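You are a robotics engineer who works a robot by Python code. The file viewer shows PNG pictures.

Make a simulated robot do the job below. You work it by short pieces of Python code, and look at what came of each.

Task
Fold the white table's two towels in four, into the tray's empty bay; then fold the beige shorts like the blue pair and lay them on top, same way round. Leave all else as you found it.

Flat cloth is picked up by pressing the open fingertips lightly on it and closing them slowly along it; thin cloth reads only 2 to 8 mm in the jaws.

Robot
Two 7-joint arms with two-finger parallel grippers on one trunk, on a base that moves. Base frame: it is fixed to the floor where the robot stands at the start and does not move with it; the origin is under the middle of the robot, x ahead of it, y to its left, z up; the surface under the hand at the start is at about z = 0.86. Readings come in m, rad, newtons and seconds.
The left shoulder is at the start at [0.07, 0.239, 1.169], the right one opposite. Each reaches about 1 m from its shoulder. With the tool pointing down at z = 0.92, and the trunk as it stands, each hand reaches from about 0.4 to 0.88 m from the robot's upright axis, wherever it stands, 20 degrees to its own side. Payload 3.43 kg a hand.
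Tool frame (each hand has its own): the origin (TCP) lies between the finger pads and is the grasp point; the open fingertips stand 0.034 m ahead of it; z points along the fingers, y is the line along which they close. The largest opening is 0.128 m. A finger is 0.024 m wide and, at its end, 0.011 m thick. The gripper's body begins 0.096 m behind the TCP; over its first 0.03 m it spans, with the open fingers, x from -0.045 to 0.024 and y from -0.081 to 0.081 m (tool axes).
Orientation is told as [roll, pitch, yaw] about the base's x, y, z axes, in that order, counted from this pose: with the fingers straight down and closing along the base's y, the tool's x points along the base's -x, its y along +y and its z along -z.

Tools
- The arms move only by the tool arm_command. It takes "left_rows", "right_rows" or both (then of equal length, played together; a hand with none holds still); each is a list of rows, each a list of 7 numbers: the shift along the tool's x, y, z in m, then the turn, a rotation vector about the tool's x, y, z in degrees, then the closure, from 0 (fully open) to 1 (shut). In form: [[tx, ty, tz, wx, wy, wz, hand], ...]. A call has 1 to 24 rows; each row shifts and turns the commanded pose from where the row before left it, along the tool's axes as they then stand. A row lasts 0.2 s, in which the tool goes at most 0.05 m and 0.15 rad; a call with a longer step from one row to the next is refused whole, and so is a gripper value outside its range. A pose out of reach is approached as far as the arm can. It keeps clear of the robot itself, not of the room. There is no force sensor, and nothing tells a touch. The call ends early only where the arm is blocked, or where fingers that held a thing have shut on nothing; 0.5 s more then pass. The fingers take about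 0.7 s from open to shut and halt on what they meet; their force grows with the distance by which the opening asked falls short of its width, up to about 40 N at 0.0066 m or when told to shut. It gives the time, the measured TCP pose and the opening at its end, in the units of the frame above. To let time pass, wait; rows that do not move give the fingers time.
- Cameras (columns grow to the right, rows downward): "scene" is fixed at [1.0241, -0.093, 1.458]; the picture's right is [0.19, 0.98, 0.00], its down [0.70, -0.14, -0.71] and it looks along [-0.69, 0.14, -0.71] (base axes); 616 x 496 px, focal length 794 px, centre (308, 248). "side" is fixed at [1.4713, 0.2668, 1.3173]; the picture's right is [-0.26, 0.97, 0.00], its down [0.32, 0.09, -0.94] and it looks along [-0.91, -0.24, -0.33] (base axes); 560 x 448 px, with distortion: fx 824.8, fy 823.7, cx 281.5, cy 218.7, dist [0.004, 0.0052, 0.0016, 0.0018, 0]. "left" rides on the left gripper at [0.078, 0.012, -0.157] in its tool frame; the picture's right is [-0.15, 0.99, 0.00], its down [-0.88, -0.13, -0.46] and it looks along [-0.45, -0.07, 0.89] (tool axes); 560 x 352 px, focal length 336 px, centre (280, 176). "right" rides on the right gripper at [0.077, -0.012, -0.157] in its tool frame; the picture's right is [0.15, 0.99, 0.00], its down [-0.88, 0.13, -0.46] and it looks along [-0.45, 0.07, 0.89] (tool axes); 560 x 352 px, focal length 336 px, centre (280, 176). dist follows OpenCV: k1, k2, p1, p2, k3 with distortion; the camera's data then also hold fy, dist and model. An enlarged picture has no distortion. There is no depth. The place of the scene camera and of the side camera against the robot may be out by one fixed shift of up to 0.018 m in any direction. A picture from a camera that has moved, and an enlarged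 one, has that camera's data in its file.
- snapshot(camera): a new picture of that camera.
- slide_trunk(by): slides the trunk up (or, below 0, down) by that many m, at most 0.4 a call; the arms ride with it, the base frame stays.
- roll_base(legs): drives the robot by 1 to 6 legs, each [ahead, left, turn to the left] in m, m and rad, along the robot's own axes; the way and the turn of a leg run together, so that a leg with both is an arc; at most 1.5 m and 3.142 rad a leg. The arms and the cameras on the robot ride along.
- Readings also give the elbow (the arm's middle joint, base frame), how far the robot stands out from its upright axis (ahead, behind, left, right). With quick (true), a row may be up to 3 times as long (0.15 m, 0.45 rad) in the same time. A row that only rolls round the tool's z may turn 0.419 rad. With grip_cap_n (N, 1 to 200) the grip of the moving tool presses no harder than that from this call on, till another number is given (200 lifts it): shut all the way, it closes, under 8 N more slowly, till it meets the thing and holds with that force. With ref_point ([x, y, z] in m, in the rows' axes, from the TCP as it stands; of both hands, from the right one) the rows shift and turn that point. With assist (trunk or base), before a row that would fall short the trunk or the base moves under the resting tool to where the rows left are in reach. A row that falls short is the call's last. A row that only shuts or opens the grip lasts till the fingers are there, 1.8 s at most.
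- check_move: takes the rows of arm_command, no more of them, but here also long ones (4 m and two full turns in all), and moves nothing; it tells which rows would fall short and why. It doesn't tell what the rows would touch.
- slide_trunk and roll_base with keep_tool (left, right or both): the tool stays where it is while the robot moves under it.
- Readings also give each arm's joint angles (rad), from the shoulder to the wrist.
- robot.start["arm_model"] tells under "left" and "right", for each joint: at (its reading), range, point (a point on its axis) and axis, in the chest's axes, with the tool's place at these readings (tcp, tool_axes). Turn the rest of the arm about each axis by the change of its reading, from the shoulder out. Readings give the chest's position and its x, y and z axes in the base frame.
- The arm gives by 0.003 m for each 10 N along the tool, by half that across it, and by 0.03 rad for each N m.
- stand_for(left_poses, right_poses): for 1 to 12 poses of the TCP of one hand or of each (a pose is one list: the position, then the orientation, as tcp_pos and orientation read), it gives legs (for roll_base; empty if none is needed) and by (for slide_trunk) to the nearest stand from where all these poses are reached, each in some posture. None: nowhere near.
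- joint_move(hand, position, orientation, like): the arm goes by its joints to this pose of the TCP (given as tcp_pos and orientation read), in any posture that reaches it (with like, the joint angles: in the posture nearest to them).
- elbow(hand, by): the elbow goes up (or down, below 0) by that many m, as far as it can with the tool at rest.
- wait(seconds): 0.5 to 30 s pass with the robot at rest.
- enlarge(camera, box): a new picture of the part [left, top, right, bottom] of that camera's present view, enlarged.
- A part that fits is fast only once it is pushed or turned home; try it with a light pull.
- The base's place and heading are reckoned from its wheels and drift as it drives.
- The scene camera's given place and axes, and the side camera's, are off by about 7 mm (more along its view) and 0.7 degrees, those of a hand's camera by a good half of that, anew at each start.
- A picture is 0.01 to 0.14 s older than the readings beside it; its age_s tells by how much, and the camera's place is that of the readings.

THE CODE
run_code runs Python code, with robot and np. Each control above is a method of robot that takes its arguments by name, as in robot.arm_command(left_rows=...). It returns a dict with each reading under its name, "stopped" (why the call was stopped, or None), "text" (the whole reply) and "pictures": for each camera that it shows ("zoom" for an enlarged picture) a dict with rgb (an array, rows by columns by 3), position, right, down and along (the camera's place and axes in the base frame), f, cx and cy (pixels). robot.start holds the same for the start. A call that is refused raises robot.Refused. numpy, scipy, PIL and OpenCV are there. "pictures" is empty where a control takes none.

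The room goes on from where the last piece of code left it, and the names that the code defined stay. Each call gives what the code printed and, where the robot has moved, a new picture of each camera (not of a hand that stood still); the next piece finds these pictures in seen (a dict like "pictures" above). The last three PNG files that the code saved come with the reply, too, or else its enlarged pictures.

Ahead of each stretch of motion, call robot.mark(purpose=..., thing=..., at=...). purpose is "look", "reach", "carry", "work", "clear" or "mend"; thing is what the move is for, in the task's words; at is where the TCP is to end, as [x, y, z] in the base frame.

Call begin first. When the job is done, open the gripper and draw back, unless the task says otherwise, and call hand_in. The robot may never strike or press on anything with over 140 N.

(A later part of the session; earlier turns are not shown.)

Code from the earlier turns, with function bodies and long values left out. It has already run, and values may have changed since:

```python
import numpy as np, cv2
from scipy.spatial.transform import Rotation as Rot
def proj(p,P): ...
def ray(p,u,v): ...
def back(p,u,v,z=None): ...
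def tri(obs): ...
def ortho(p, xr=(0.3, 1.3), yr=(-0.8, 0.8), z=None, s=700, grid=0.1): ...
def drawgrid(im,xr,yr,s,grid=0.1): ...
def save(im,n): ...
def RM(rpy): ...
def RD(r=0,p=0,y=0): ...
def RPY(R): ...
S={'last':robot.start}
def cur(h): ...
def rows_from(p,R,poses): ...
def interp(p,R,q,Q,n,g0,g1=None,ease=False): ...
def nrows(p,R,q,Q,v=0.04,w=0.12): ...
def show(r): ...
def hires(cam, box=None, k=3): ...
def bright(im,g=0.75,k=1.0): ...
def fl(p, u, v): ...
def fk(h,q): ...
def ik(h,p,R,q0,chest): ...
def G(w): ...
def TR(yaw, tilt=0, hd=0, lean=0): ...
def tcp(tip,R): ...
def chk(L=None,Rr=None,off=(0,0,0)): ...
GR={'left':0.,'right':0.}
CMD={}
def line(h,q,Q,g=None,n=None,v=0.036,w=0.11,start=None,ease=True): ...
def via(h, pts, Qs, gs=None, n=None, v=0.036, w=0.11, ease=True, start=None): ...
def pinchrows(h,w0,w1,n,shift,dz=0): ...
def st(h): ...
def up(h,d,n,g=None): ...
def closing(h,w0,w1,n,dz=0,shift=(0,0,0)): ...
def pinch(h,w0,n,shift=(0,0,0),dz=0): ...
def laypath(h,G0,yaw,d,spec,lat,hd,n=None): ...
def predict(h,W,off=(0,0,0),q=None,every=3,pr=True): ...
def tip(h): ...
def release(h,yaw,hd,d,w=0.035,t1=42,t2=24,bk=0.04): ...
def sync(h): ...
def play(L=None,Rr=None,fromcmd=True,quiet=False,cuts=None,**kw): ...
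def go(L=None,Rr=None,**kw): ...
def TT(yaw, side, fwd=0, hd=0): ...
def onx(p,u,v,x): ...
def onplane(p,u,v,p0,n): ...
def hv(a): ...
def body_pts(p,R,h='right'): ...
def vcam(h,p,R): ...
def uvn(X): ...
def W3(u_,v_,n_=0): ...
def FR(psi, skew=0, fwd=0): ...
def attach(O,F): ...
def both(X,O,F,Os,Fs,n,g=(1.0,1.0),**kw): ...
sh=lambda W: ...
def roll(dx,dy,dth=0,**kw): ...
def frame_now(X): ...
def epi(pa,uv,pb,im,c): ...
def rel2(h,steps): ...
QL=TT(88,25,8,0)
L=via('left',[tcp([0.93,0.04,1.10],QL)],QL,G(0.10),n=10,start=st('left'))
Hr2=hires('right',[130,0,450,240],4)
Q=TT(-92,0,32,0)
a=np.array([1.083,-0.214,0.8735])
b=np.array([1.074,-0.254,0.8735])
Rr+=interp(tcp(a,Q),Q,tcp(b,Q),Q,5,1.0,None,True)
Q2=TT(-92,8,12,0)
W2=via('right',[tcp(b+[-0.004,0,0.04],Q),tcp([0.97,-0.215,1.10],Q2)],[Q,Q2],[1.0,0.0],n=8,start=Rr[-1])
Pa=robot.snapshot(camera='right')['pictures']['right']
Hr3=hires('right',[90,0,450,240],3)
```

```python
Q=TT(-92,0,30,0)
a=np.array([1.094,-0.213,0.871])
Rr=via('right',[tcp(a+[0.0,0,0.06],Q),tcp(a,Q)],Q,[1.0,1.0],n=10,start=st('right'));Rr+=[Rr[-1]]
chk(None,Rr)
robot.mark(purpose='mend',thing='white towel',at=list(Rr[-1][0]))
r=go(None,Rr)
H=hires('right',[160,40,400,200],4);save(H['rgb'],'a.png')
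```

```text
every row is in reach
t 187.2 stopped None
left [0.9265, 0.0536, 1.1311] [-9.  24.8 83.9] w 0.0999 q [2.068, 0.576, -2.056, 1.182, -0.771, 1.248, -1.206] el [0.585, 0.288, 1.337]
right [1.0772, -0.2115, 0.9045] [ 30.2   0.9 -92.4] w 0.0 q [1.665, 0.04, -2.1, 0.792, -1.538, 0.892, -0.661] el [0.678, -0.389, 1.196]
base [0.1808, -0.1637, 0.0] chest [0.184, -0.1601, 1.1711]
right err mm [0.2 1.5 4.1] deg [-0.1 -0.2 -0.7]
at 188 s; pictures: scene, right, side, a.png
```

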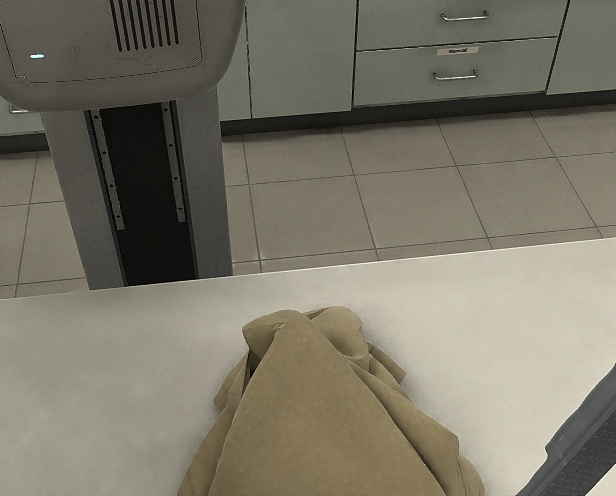

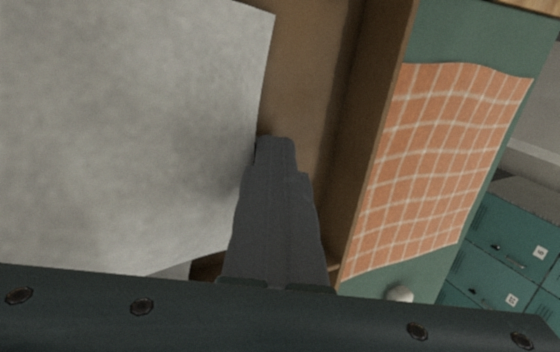

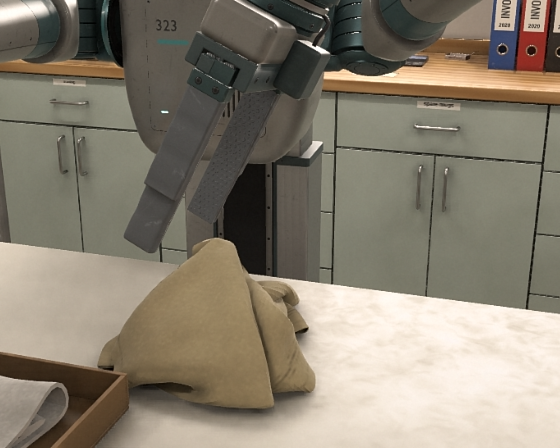

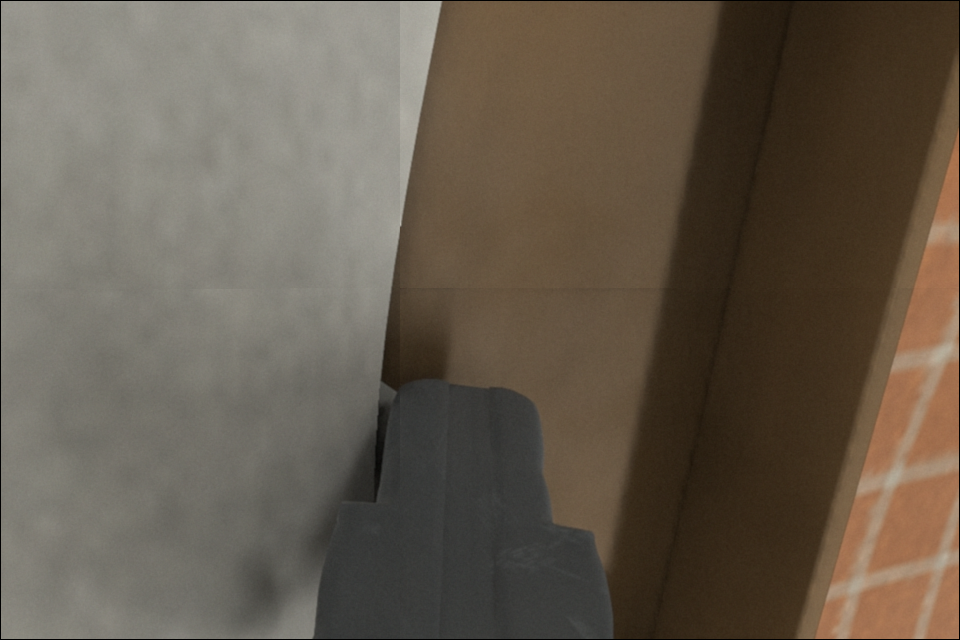

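```python
b=a+[0.0,0.066,0.001]
Rr=interp(tcp(a,Q),Q,tcp(b,Q),Q,7,1.0,None,True)
r=go(None,Rr)
H=hires('right',[160,40,400,240],3);save(H['rgb'],'a.png')
Q2=TT(-92,8,12,0)
W2=via('right',[tcp(b+[0.002,0,0.04],Q),tcp([0.97,-0.215,1.10],Q2)],[Q,Q2],[1.0,0.0],n=8,start=st('right'))
robot.mark(purpose='clear',thing='white towel',at=list(W2[-1][0]))
r=go(None,W2)
Hr4=hires('right',[90,0,450,240],3)
save(np.hstack([ortho(H_,(0.8,1.18),(-0.35,-0.05),z=0.88,s=2000,grid=0.02) for H_ in(Hr3,Hr4)]),'b.png')
```

```text
t 189.4 stopped None
left [0.9271, 0.0537, 1.1307] [-8.9 24.8 83.9] w 0.0999 q [2.068, 0.574, -2.056, 1.178, -0.771, 1.25, -1.206] el [0.585, 0.288, 1.337]
right [1.079, -0.1468, 0.9045] [ 30.2   0.7 -92.4] w 0.0 q [1.613, -0.124, -2.065, 0.569, -1.508, 0.946, -0.728] el [0.671, -0.318, 1.173]
base [0.1808, -0.1637, 0.0] chest [0.1841, -0.1598, 1.1709]
right err mm [2.  0.2 3.1] deg [-0.3 -0.2 -0.7]
t 191.5 stopped None
left [0.9275, 0.0533, 1.1306] [-8.9 24.7 83.9] w 0.0999 q [2.066, 0.576, -2.056, 1.18, -0.773, 1.246, -1.206] el [0.585, 0.288, 1.337]
right [0.9618, -0.2176, 1.1337] [ 12.3   8.5 -90.8] w 0.1281 q [1.988, 0.222, -1.864, 1.035, -1.176, 1.358, -0.771] el [0.642, -0.463, 1.336]
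base [0.1808, -0.1637, 0.002] chest [0.1846, -0.1606, 1.1721]
right err mm [-1.   2.1  0.8] deg [ 0.2 -0.2 -0.6]
at 191 s; pictures: scene, right, side, a.png, b.png
```

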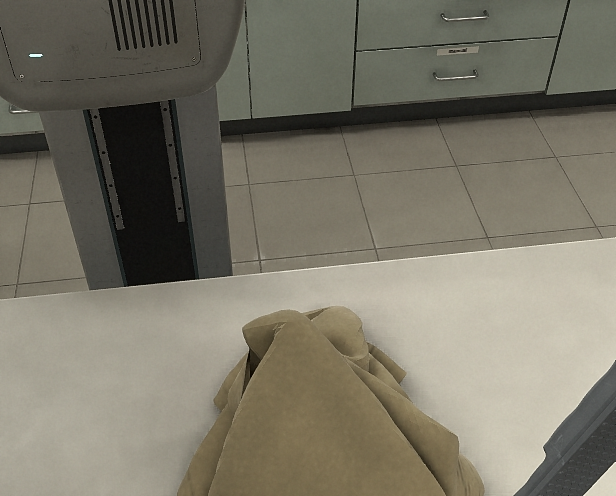

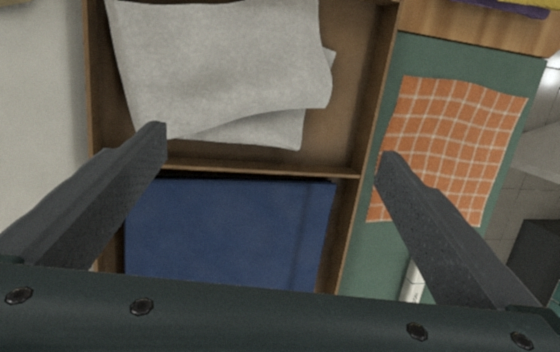

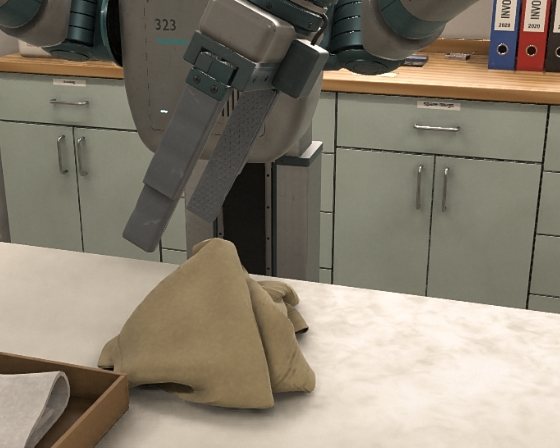

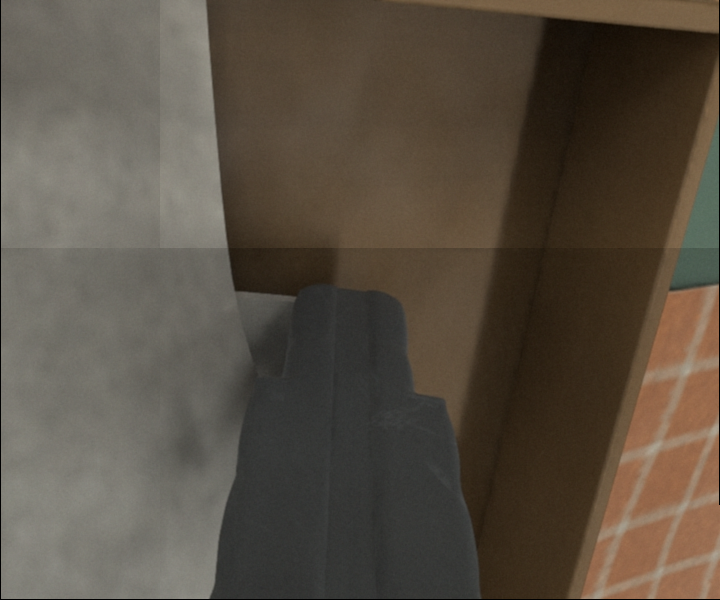

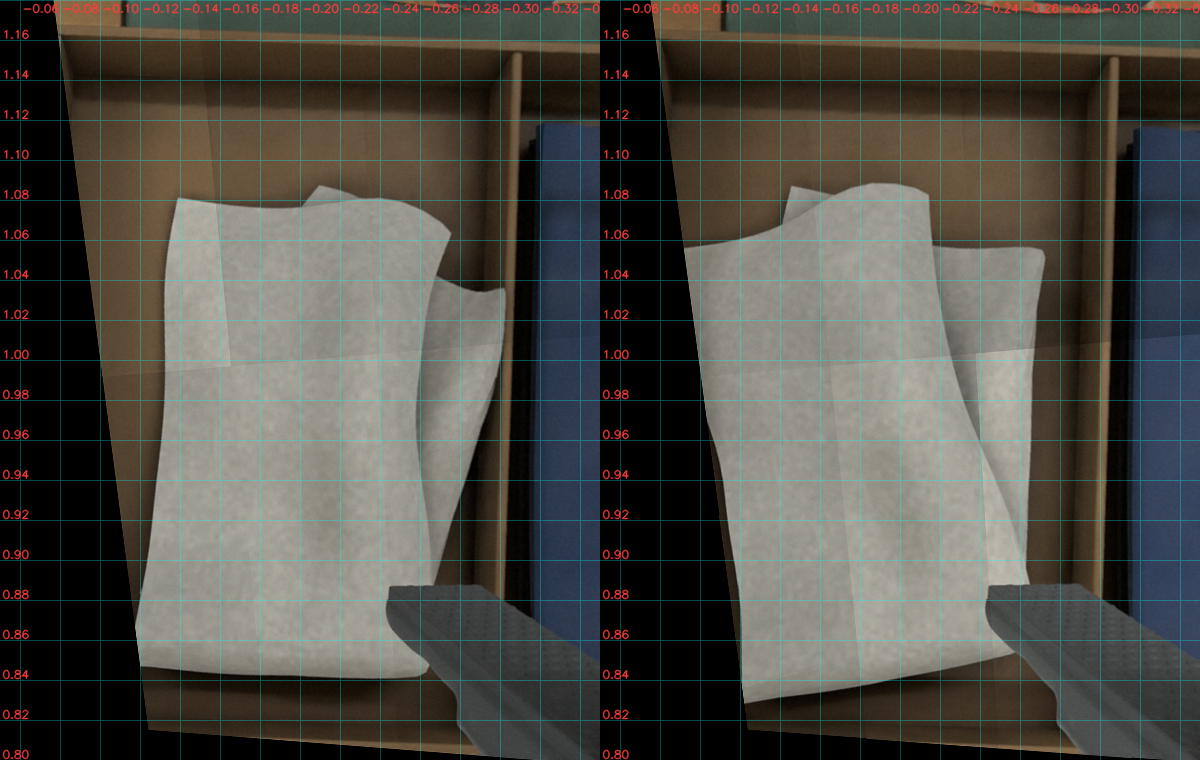

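```python
Hl=hires('left',[110,0,400,110],4);save(bright(Hl['rgb'][::-1,::-1].copy(),0.7),'a.png')
save(ortho(Hl,(0.8,1.18),(-0.2,-0.04),z=0.875,s=2400,grid=0.02),'b.png')
```

```text
at 191 s; pictures: a.png, b.png
```

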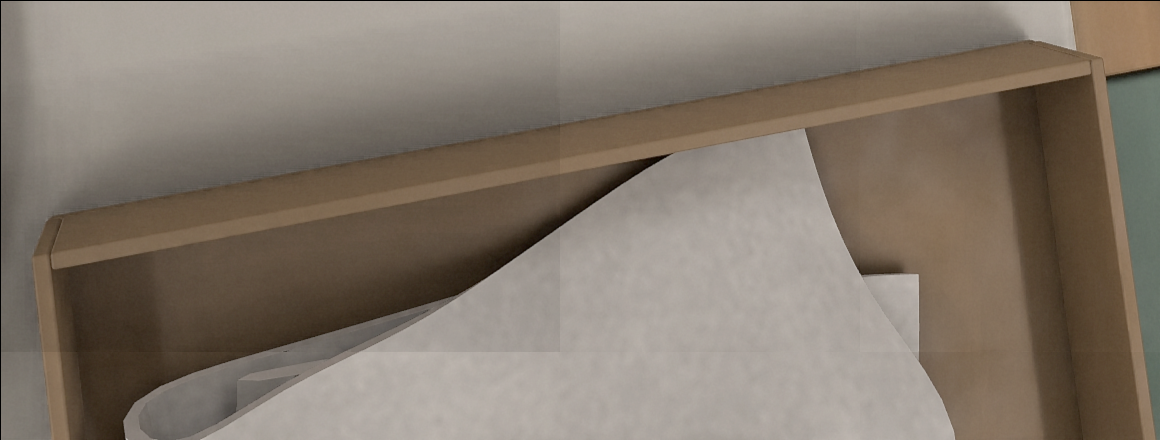

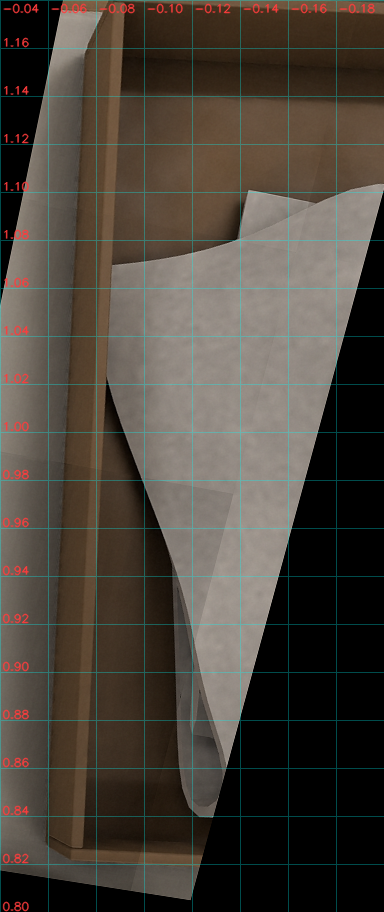

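```python
QR=TT(-92,26,30,0);QL=TT(88,20,30,0)
ar=np.array([1.05,-0.257,0.878]);al=np.array([1.05,-0.122,0.883]);bl=np.array([1.053,-0.166,0.884])
Rr=via('right',[tcp(ar+[-0.015,-0.01,0.07],QR),tcp(ar,QR)],QR,[1.0,1.0],n=11,start=st('right'))
L=via('left',[tcp(al+[-0.015,0.012,0.07],QL),tcp(al,QL)],QL,[1.0,1.0],n=11,start=st('left'))
L+=[L[-1]];Rr+=[Rr[-1]]
L2=interp(tcp(al,QL),QL,tcp(bl,QL),QL,5,1.0,None,True)
chk(L+L2,Rr+[Rr[-1]]*5)
```

```text
every row is in reach
at 191 s; pictures: scene, side
```

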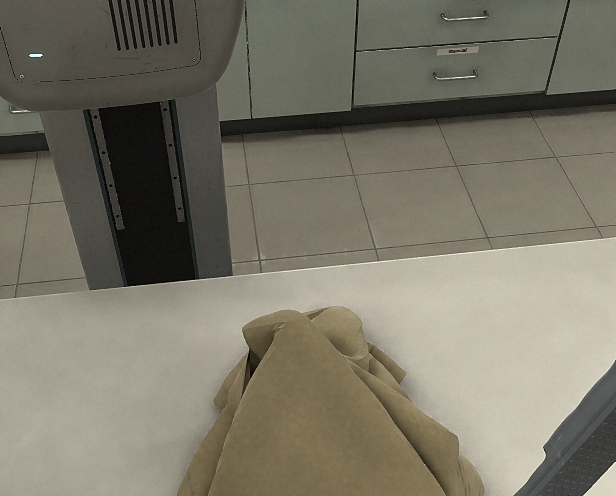

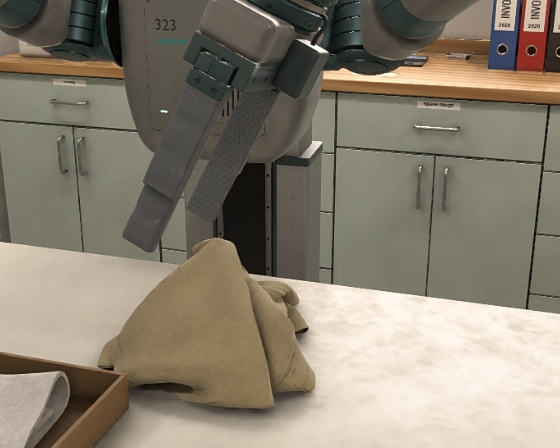

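```python
ar[2]=0.877;al[2]=0.881
Rr=via('right',[tcp(ar+[-0.015,-0.01,0.07],QR),tcp(ar,QR)],QR,[1.0,1.0],n=11,start=st('right'))
L=via('left',[tcp(al+[-0.015,0.012,0.07],QL),tcp(al,QL)],QL,[1.0,1.0],n=11,start=st('left'))
robot.mark(purpose='mend',thing='white towel',at=list(L[-1][0]))
r=go(L,Rr)
```

```text
t 195.0 stopped None
left [1.0353, -0.1134, 0.9093] [-31.6  16.3  77.4] w 0.0 q [1.778, 0.222, -2.248, 1.119, -1.143, 0.508, -0.951] el [0.667, 0.149, 1.238]
right [1.0343, -0.27, 0.903] [ 33.1  23.4 -78.3] w 0.0 q [1.585, 0.457, -1.85, 1.178, -1.407, 0.628, -0.972] el [0.648, -0.561, 1.167]
base [0.1808, -0.1637, 0.0] chest [0.1851, -0.1618, 1.1701]
left err mm [ 0.9 -3.   0.4] deg [-0.1 -0.2 -0.5]
right err mm [ 0.   1.9 -0.2] deg [ 0.1 -0.1 -0.5]
at 195 s; pictures: scene, right, left, side
```

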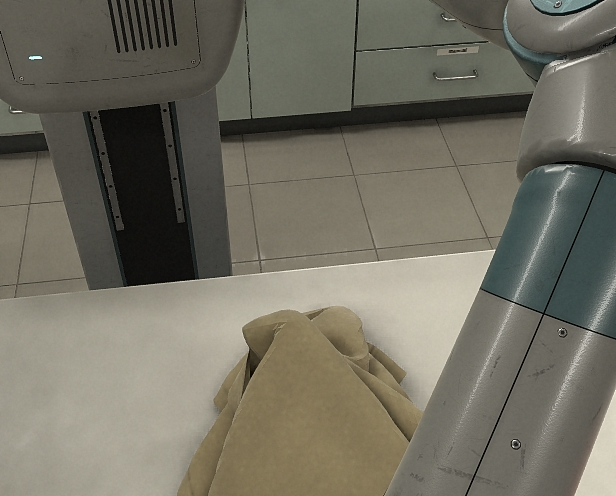

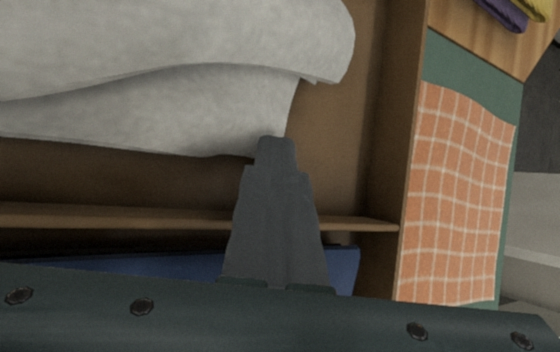

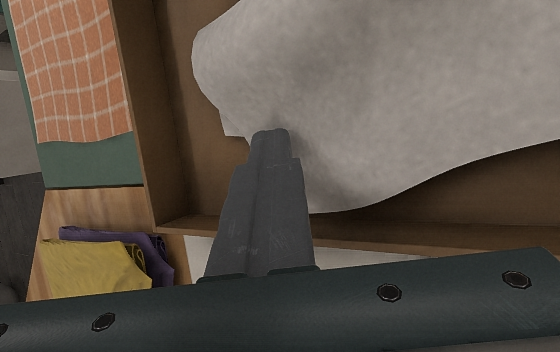

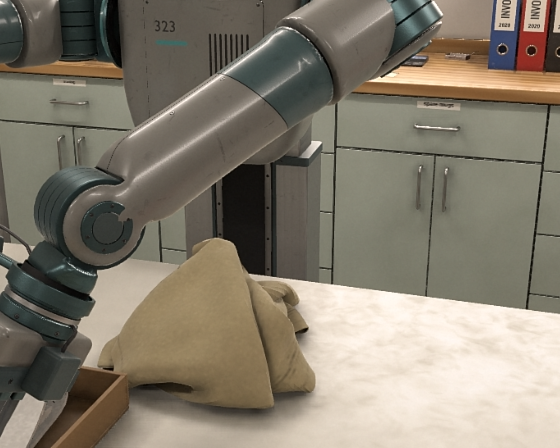

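```python
Rr=[(CMD['right'][0]+[0,0,-0.005],QR,1.0)]*8
p=CMD['left'][0]+[0,0,-0.002]
L=[(p,QL,1.0)]*2+interp(p,QL,p+[0.003,-0.04,0.001],QL,6,1.0,None,True)
r=go(L,Rr)
```

```text
t 196.9 stopped None
left [1.0378, -0.1527, 0.9091] [-31.6  16.2  77.4] w 0.0 q [1.763, 0.145, -2.239, 1.058, -1.145, 0.525, -0.916] el [0.672, 0.116, 1.232]
right [1.034, -0.27, 0.9011] [ 33.4  23.6 -78.2] w 0.0 q [1.581, 0.459, -1.85, 1.18, -1.412, 0.62, -0.972] el [0.648, -0.561, 1.165]
base [0.1809, -0.1637, 0.002] chest [0.1846, -0.1619, 1.1701]
left err mm [ 0.4 -2.3  1.2] deg [-0.  -0.3 -0.5]
right err mm [-0.3  1.9  2.9] deg [ 0.4 -0.3 -0.5]
at 197 s; pictures: scene, left, side
```

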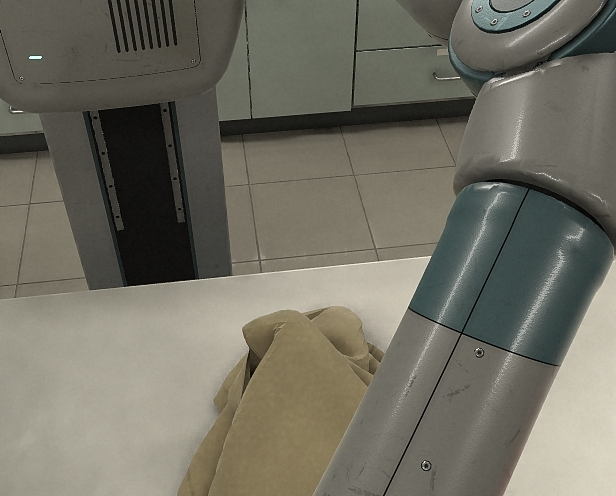

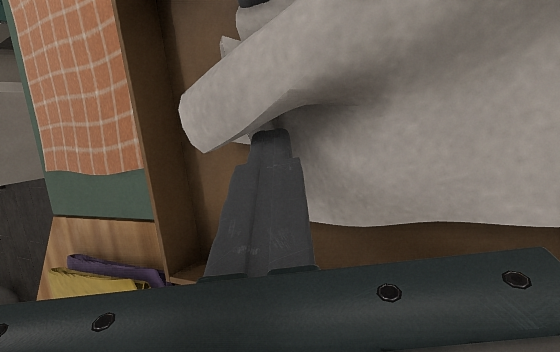

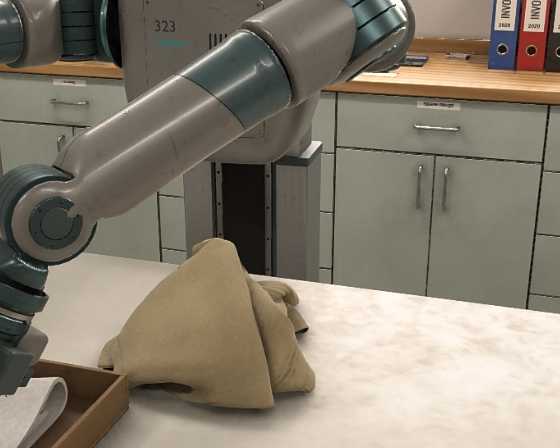

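```python
Hr=hires('right',[100,0,420,200],3);Hl=hires('left',[140,0,460,240],3)
save(Hr['rgb'],'a.png');save(bright(Hl['rgb'],0.8),'b.png')
```

```text
at 197 s; pictures: a.png, b.png
```

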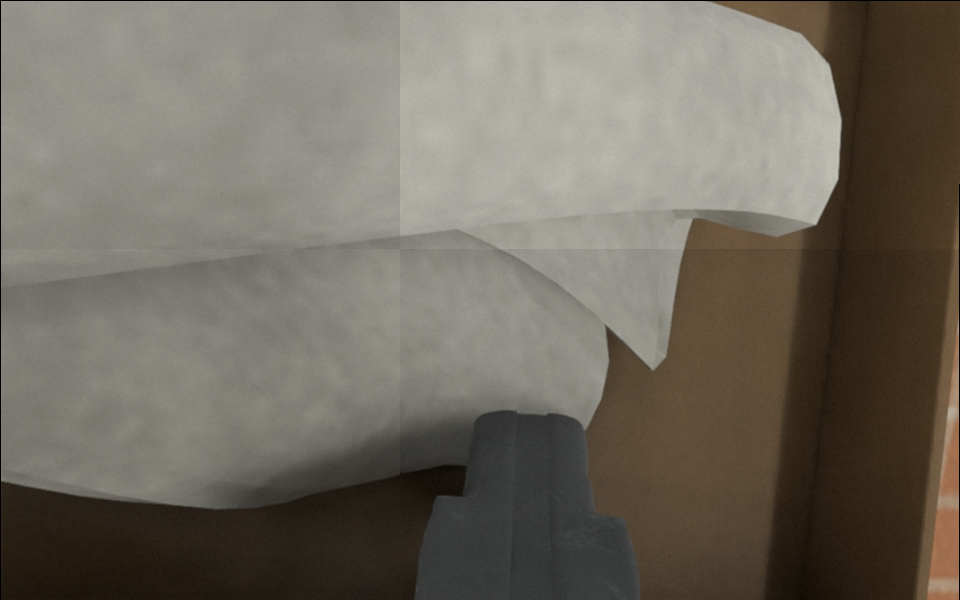

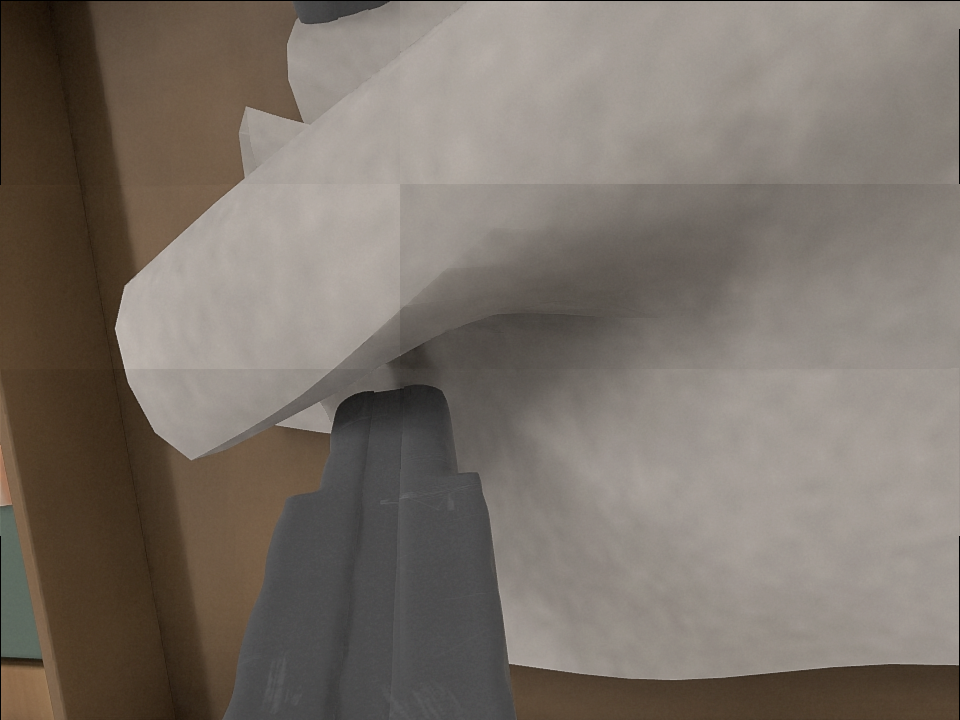

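```python
p=CMD['left'][0]
L=interp(p,QL,p+[-0.002,0.032,-0.001],QL,4,1.0,None,True)
QA=TR(-2,30,-2)
L+=via('left',[L[-1][0]+[-0.005,0.0,0.04],tcp([1.03,-0.135,0.96],QA)],[QL,QA],[1.0,G(0.075)],n=16,w=0.13,start=L[-1])
Rr=[st('right')]*4
Rr+=via('right',[CMD['right'][0]+[-0.01,-0.01,0.05],tcp([0.80,-0.42,1.12],TT(-92,15,10,0))],[QR,TT(-92,15,10,0)],[1.0,G(0.06)],n=16,start=st('right'))
chk(L,Rr);predict('left',L,every=20);predict('right',Rr,every=10)
robot.mark(purpose='mend',thing='white towel',at=list(L[-1][0]))
r=go(L,Rr)
Hl=hires('left',[100,0,460,260],3);save(ortho(Hl,(0.9,1.16),(-0.32,-0.05),z=0.88,s=3000,grid=0.02),'a.png')
```

```text
every row is in reach
left 19 q [ 1.95  0.08 -2.26  1.18 -1.41  0.85 -2.08] e 0.0 elbow [0.66 0.09 1.31] wrist [ 0.9  -0.13  1.19]
right 9 q [ 1.78  0.56 -1.84  1.33 -1.32  0.87 -0.91] e 0.0 elbow [ 0.63 -0.6   1.24] wrist [ 0.9  -0.4   1.21]
right 19 q [ 2.16  0.89 -1.86  1.74 -1.13  1.37 -0.74] e 0.0 elbow [ 0.5  -0.71  1.32] wrist [ 0.75 -0.49  1.38]
t 202.4 stopped None
left [1.013, -0.1371, 0.9898] [ -0.1 -30.1  -2.4] w 0.075 q [1.92, 0.098, -2.197, 1.178, -1.477, 0.887, -2.077] el [0.658, 0.095, 1.3]
right [0.7922, -0.4253, 1.1516] [ 10.4  15.2 -89.7] w 0.06 q [2.182, 0.887, -1.88, 1.759, -1.131, 1.354, -0.719] el [0.498, -0.712, 1.332]
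base [0.1808, -0.1637, 0.0] chest [0.1844, -0.1628, 1.1702]
left err mm [-0.  -2.7  0.4] deg [-0.1 -0.1 -0.5]
right err mm [-1.8  3.5 -0.7] deg [ 0.1 -0.1 -0.4]
at 202 s; pictures: scene, right, left, side, a.png
```

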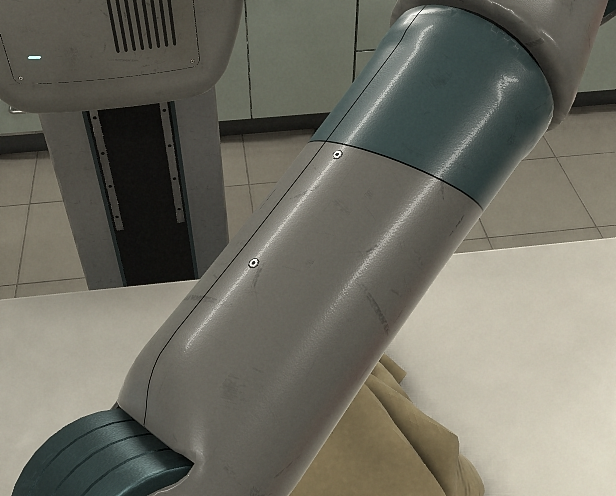

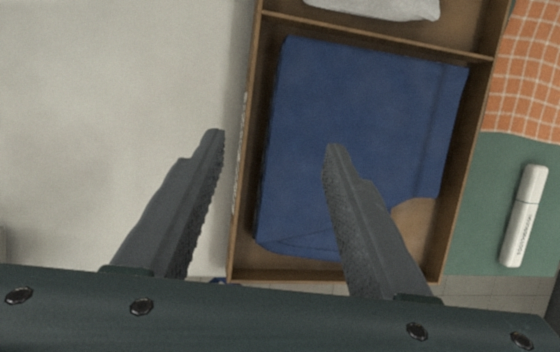

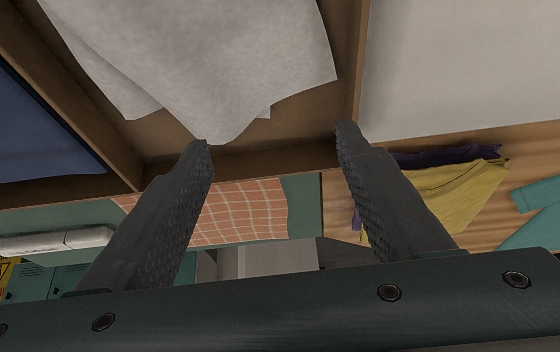

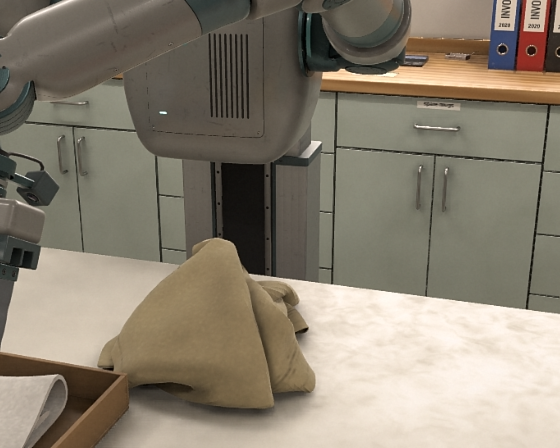

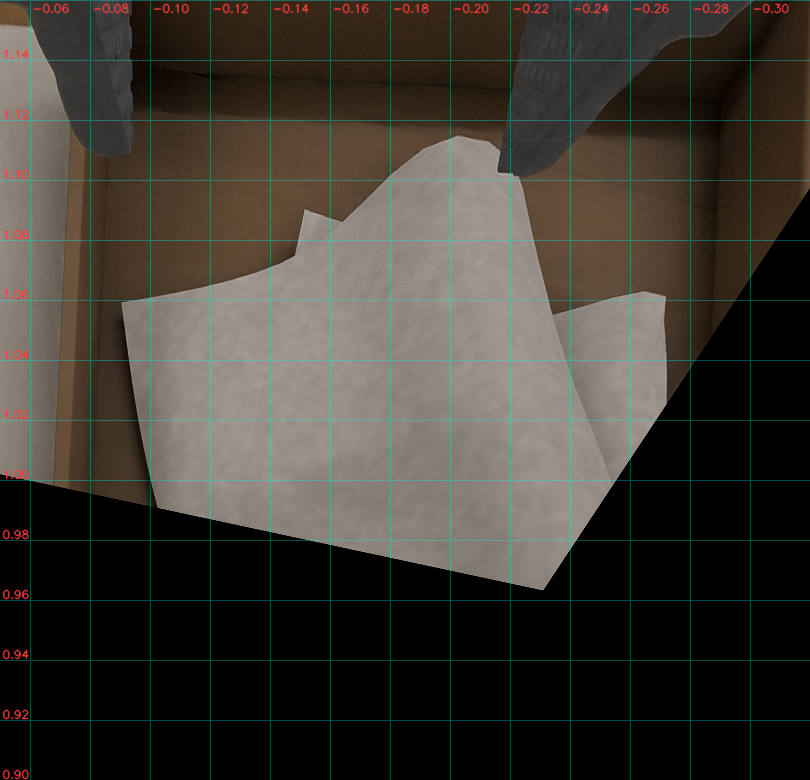

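```python
HB2=hires('right',[220,10,500,290],3);save(bright(HB2['rgb'],0.7,1.1),'a.png')
QA=Rot.from_rotvec([np.radians(-4),0,0]).as_matrix()@TR(0,30,0)
print(QA[:,1],QA[:,2])
tA=np.array([1.053,-0.143,0.8765])
L=via('left',[tcp(tA+[-0.006,0,0.03],QA),tcp(tA,QA)],QA,G(0.074),n=6,start=st('left'));L+=[L[-1]]
robot.mark(purpose='mend',thing='white towel',at=list(L[-1][0]))
r=go(L,None)
```

```text
[ 0.          0.99756405 -0.06975647] [ 0.5        -0.06041088 -0.86391581]
t 205.4 stopped None
left [1.0356, -0.1438, 0.9119] [ -6.1 -30.3   2.4] w 0.0741 q [1.765, 0.075, -2.192, 1.051, -1.522, 0.773, -2.058] el [0.673, 0.086, 1.234]
right [0.7916, -0.425, 1.1521] [ 10.4  15.2 -89.6] w 0.06 q [2.18, 0.885, -1.88, 1.756, -1.133, 1.354, -0.721] el [0.499, -0.711, 1.331]
base [0.1808, -0.1637, 0.002] chest [0.1828, -0.1628, 1.1703]
left err mm [-0.4 -2.9  6. ] deg [-1.2 -0.4 -0.6]
at 205 s; pictures: scene, left, side, a.png
```

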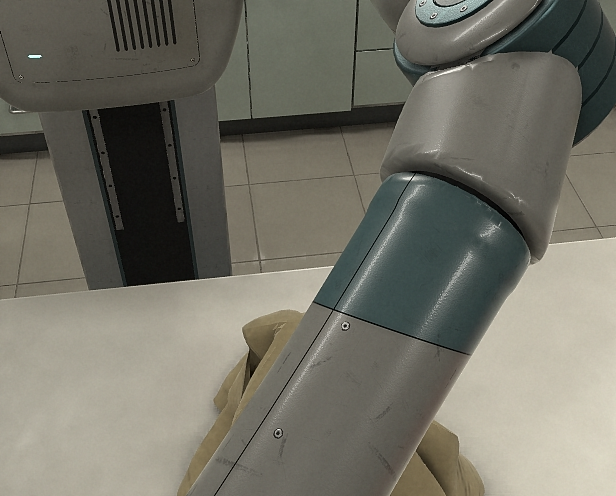

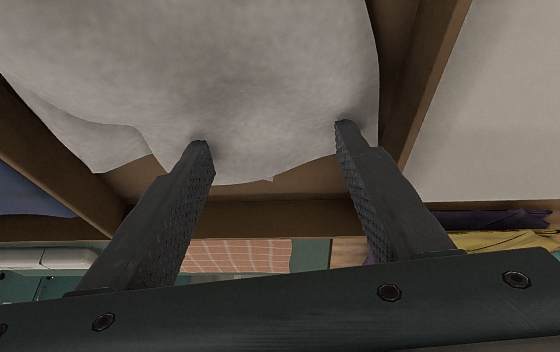

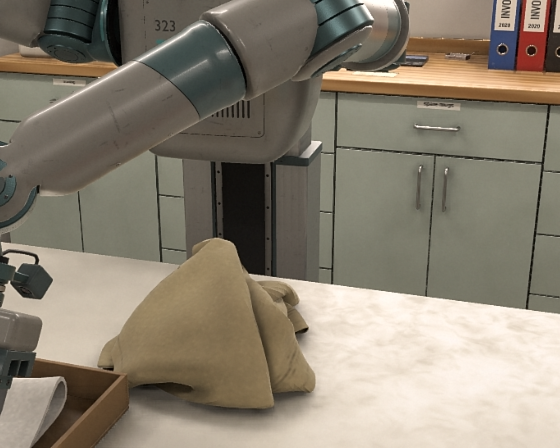

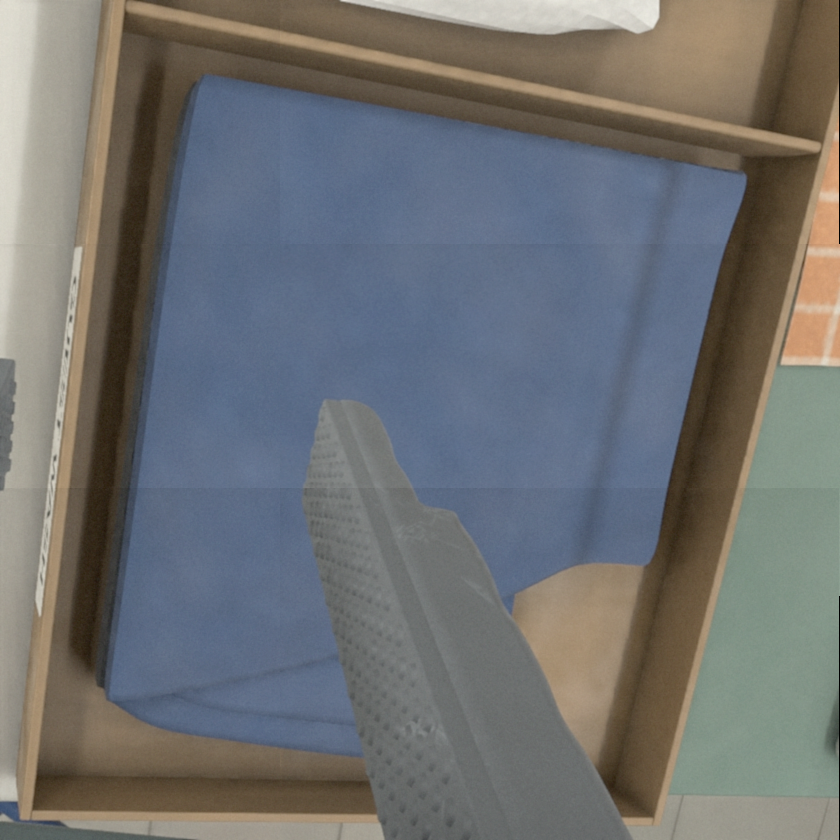

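```python
p=CMD['left'][0]+[0,0,0.002]
r=go([(p,QA,GR['left']),(p,QA,1.0)],None,grip_cap_n=40)
Pa=robot.snapshot(camera='left')['pictures']['left'];save(Pa['rgb'],'a.png')
if r['left_width']>0.002:
    L=via('left',[p+[-0.02,0,0.10]],TR(0,28,0),1.0,n=5,start=st('left'))
    r=go(L,None)
```

```text
t 207.0 stopped None
left [1.0369, -0.142, 0.9136] [ -4.9 -30.2   2.2] w 0.0081 q [1.766, 0.068, -2.196, 1.04, -1.52, 0.792, -2.061] el [0.673, 0.082, 1.2349]
right [0.7918, -0.425, 1.152] [ 10.4  15.2 -89.6] w 0.06 q [2.18, 0.885, -1.88, 1.756, -1.131, 1.354, -0.721] el [0.498, -0.712, 1.331]
base [0.1808, -0.1637, 0.002] chest [0.1832, -0.1627, 1.1703]
left err mm [ 0.9 -1.1  5.7] deg [-0.3 -0.3 -0.3]
t 209.3 stopped None
left [1.0158, -0.1428, 1.0085] [ -0.1 -28.1  -0.3] w 0.0045 q [1.92, 0.072, -2.159, 1.098, -1.415, 0.967, -2.124] el [0.658, 0.083, 1.301]
right [0.7921, -0.4252, 1.1519] [ 10.4  15.2 -89.6] w 0.06 q [2.18, 0.885, -1.88, 1.759, -1.133, 1.354, -0.719] el [0.498, -0.712, 1.332]
base [0.1808, -0.1637, 0.0] chest [0.1841, -0.1629, 1.171]
left err mm [-0.2 -1.9  0.6] deg [-0.1 -0.1 -0.3]
at 210 s; pictures: scene, left, side, a.png
```

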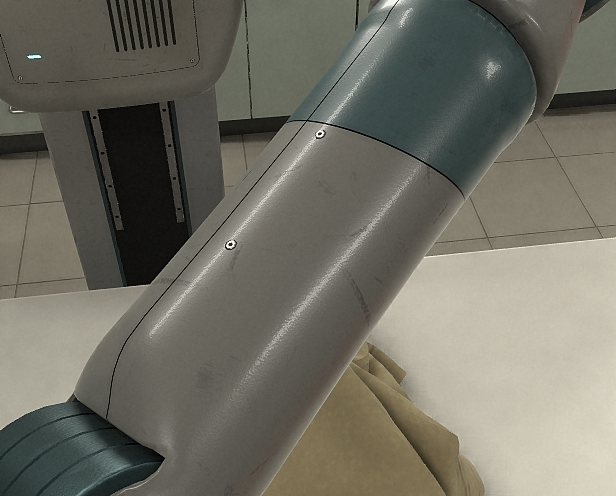

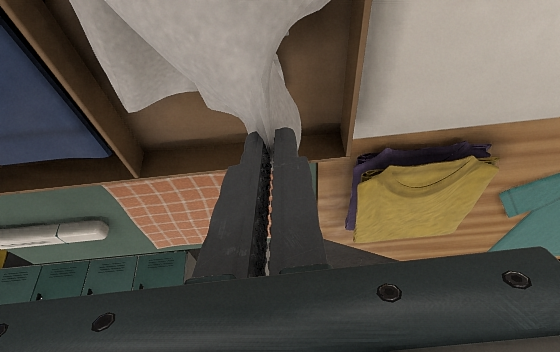

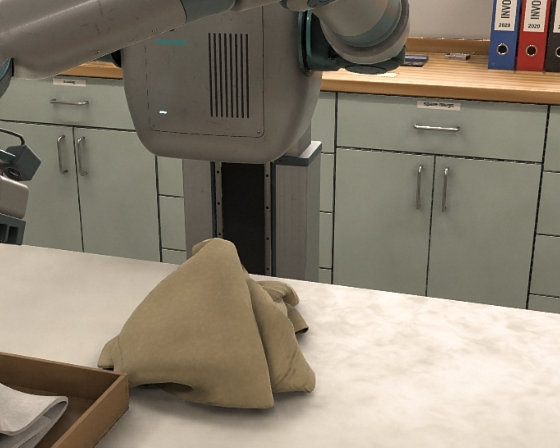

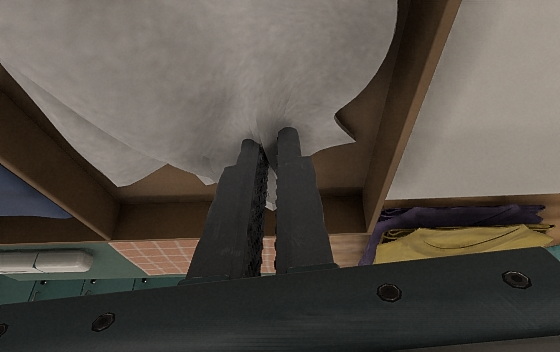

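```python
Q1=TR(0,32,0);Q2=TR(10,42,5)
L=via('left',[tcp([0.97,-0.13,1.18],Q1),tcp([0.87,0.0,1.42],Q2)],[Q1,Q2],1.0,n=15,start=st('left'))
Rr=via('right',[tcp([0.72,-0.36,1.17],TT(-92,20))],TT(-92,20),G(0.06),n=15,start=st('right'))
chk(L,Rr);predict('left',L,every=8)
robot.mark(purpose='mend',thing='white towel',at=list(L[-1][0]))
r=go(L,Rr)
if not r['stopped']: r=roll(-0.10,0.27)
```

```text
every row is in reach
left 7 q [ 2.32  0.2  -2.05  1.31 -1.29  1.19 -2.08] e 0.0 elbow [0.58 0.13 1.45] wrist [ 0.8  -0.12  1.46]
left 14 q [ 2.62  0.4  -2.02  1.37 -1.25  1.38 -2.12] e 0.0 elbow [0.47 0.22 1.51] wrist [ 0.69 -0.02  1.62]
t 213.1 stopped None
left [0.8465, -0.0003, 1.445] [ -4.4 -41.8  11.2] w 0.0045 q [2.623, 0.403, -2.018, 1.386, -1.248, 1.365, -2.119] el [0.461, 0.22, 1.5171]
right [0.7179, -0.3671, 1.2017] [  0.1  20.2 -92.6] w 0.06 q [2.234, 0.85, -1.799, 1.817, -0.901, 1.436, -0.564] el [0.496, -0.701, 1.3549]
base [0.1808, -0.1637, 0.0] chest [0.183, -0.1619, 1.1713]
left err mm [-0.8  1.7 -0.3] deg [ 0.1 -0.  -0.5]
right err mm [-1.7  4.5 -0.2] deg [ 0.2 -0.1 -0.6]
t 216.3 stopped None
left [0.747, 0.2687, 1.4449] [ -4.4 -41.8  11.4] w 0.0045 q [2.623, 0.401, -2.019, 1.386, -1.248, 1.365, -2.117] el [0.36, 0.488, 1.517]
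right [0.6195, -0.0979, 1.2011] [  0.   20.2 -92.4] w 0.06 q [2.234, 0.85, -1.799, 1.817, -0.901, 1.436, -0.564] el [0.399, -0.432, 1.355]
base [0.0827, 0.1049, 0.005] chest [0.0838, 0.1055, 1.1713]
at 217 s; pictures: scene, right, left, side
```

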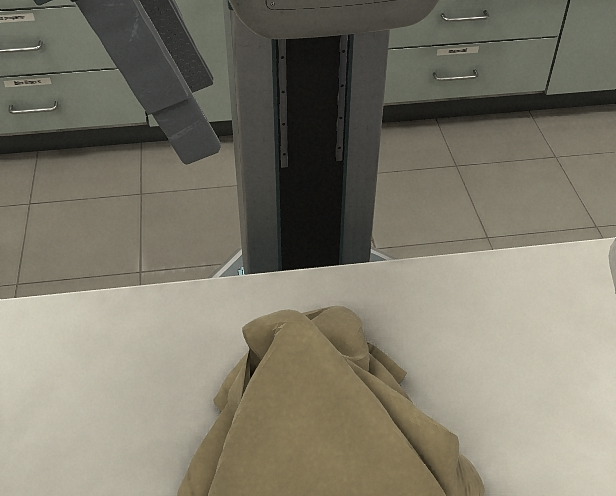

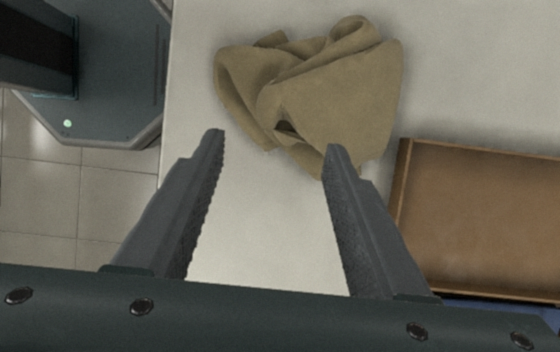

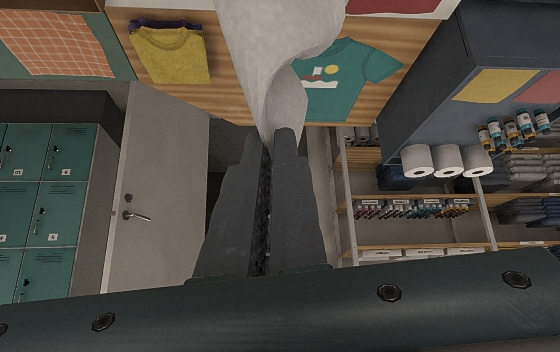

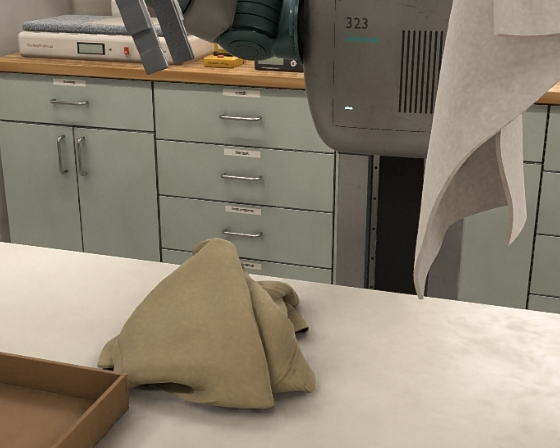

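```python
Q=TT(-92,80)
Rr=via('right',[tcp([0.72,-0.03,1.22],Q)],Q,G(0.06),n=10,start=st('right'))
QL=TR(10,35,5)
L=via('left',[tcp([0.75,0.23,1.35],QL)],QL,1.0,n=10,start=st('left'))
chk(L,Rr)
robot.mark(purpose='mend',thing='white towel',at=list(Rr[-1][0]))
r=go(L,Rr);r=robot.wait(seconds=0.5);S['last']=r
Hs=hires('side',[340,0,560,390],2.5);save(bright(Hs['rgb'],0.9),'a.png')
Hr=hires('right',[140,0,420,280],3);save(Hr['rgb'],'b.png')
```

```text
every row is in reach
t 224.0 stopped None
left [0.7283, 0.23, 1.378] [ -3.4 -35.1  10.6] w 0.0045 q [2.581, 0.377, -2.018, 1.499, -1.197, 1.358, -2.0] el [0.377, 0.478, 1.511]
right [0.7168, -0.0603, 1.2267] [  2.2  80.2 -90.5] w 0.06 q [1.646, 0.97, -1.419, 1.609, -0.33, 0.944, -1.18] el [0.421, -0.466, 1.197]
base [0.0827, 0.1048, 0.005] chest [0.0836, 0.1055, 1.1716]
left err mm [-2.3  1.7  0.1] deg [ 0.1 -0.3 -0.4]
right err mm [-2.   3.2  0.8] deg [ 0.2 -0.4 -0.6]
at 226 s; pictures: scene, right, left, side, a.png, b.png
```

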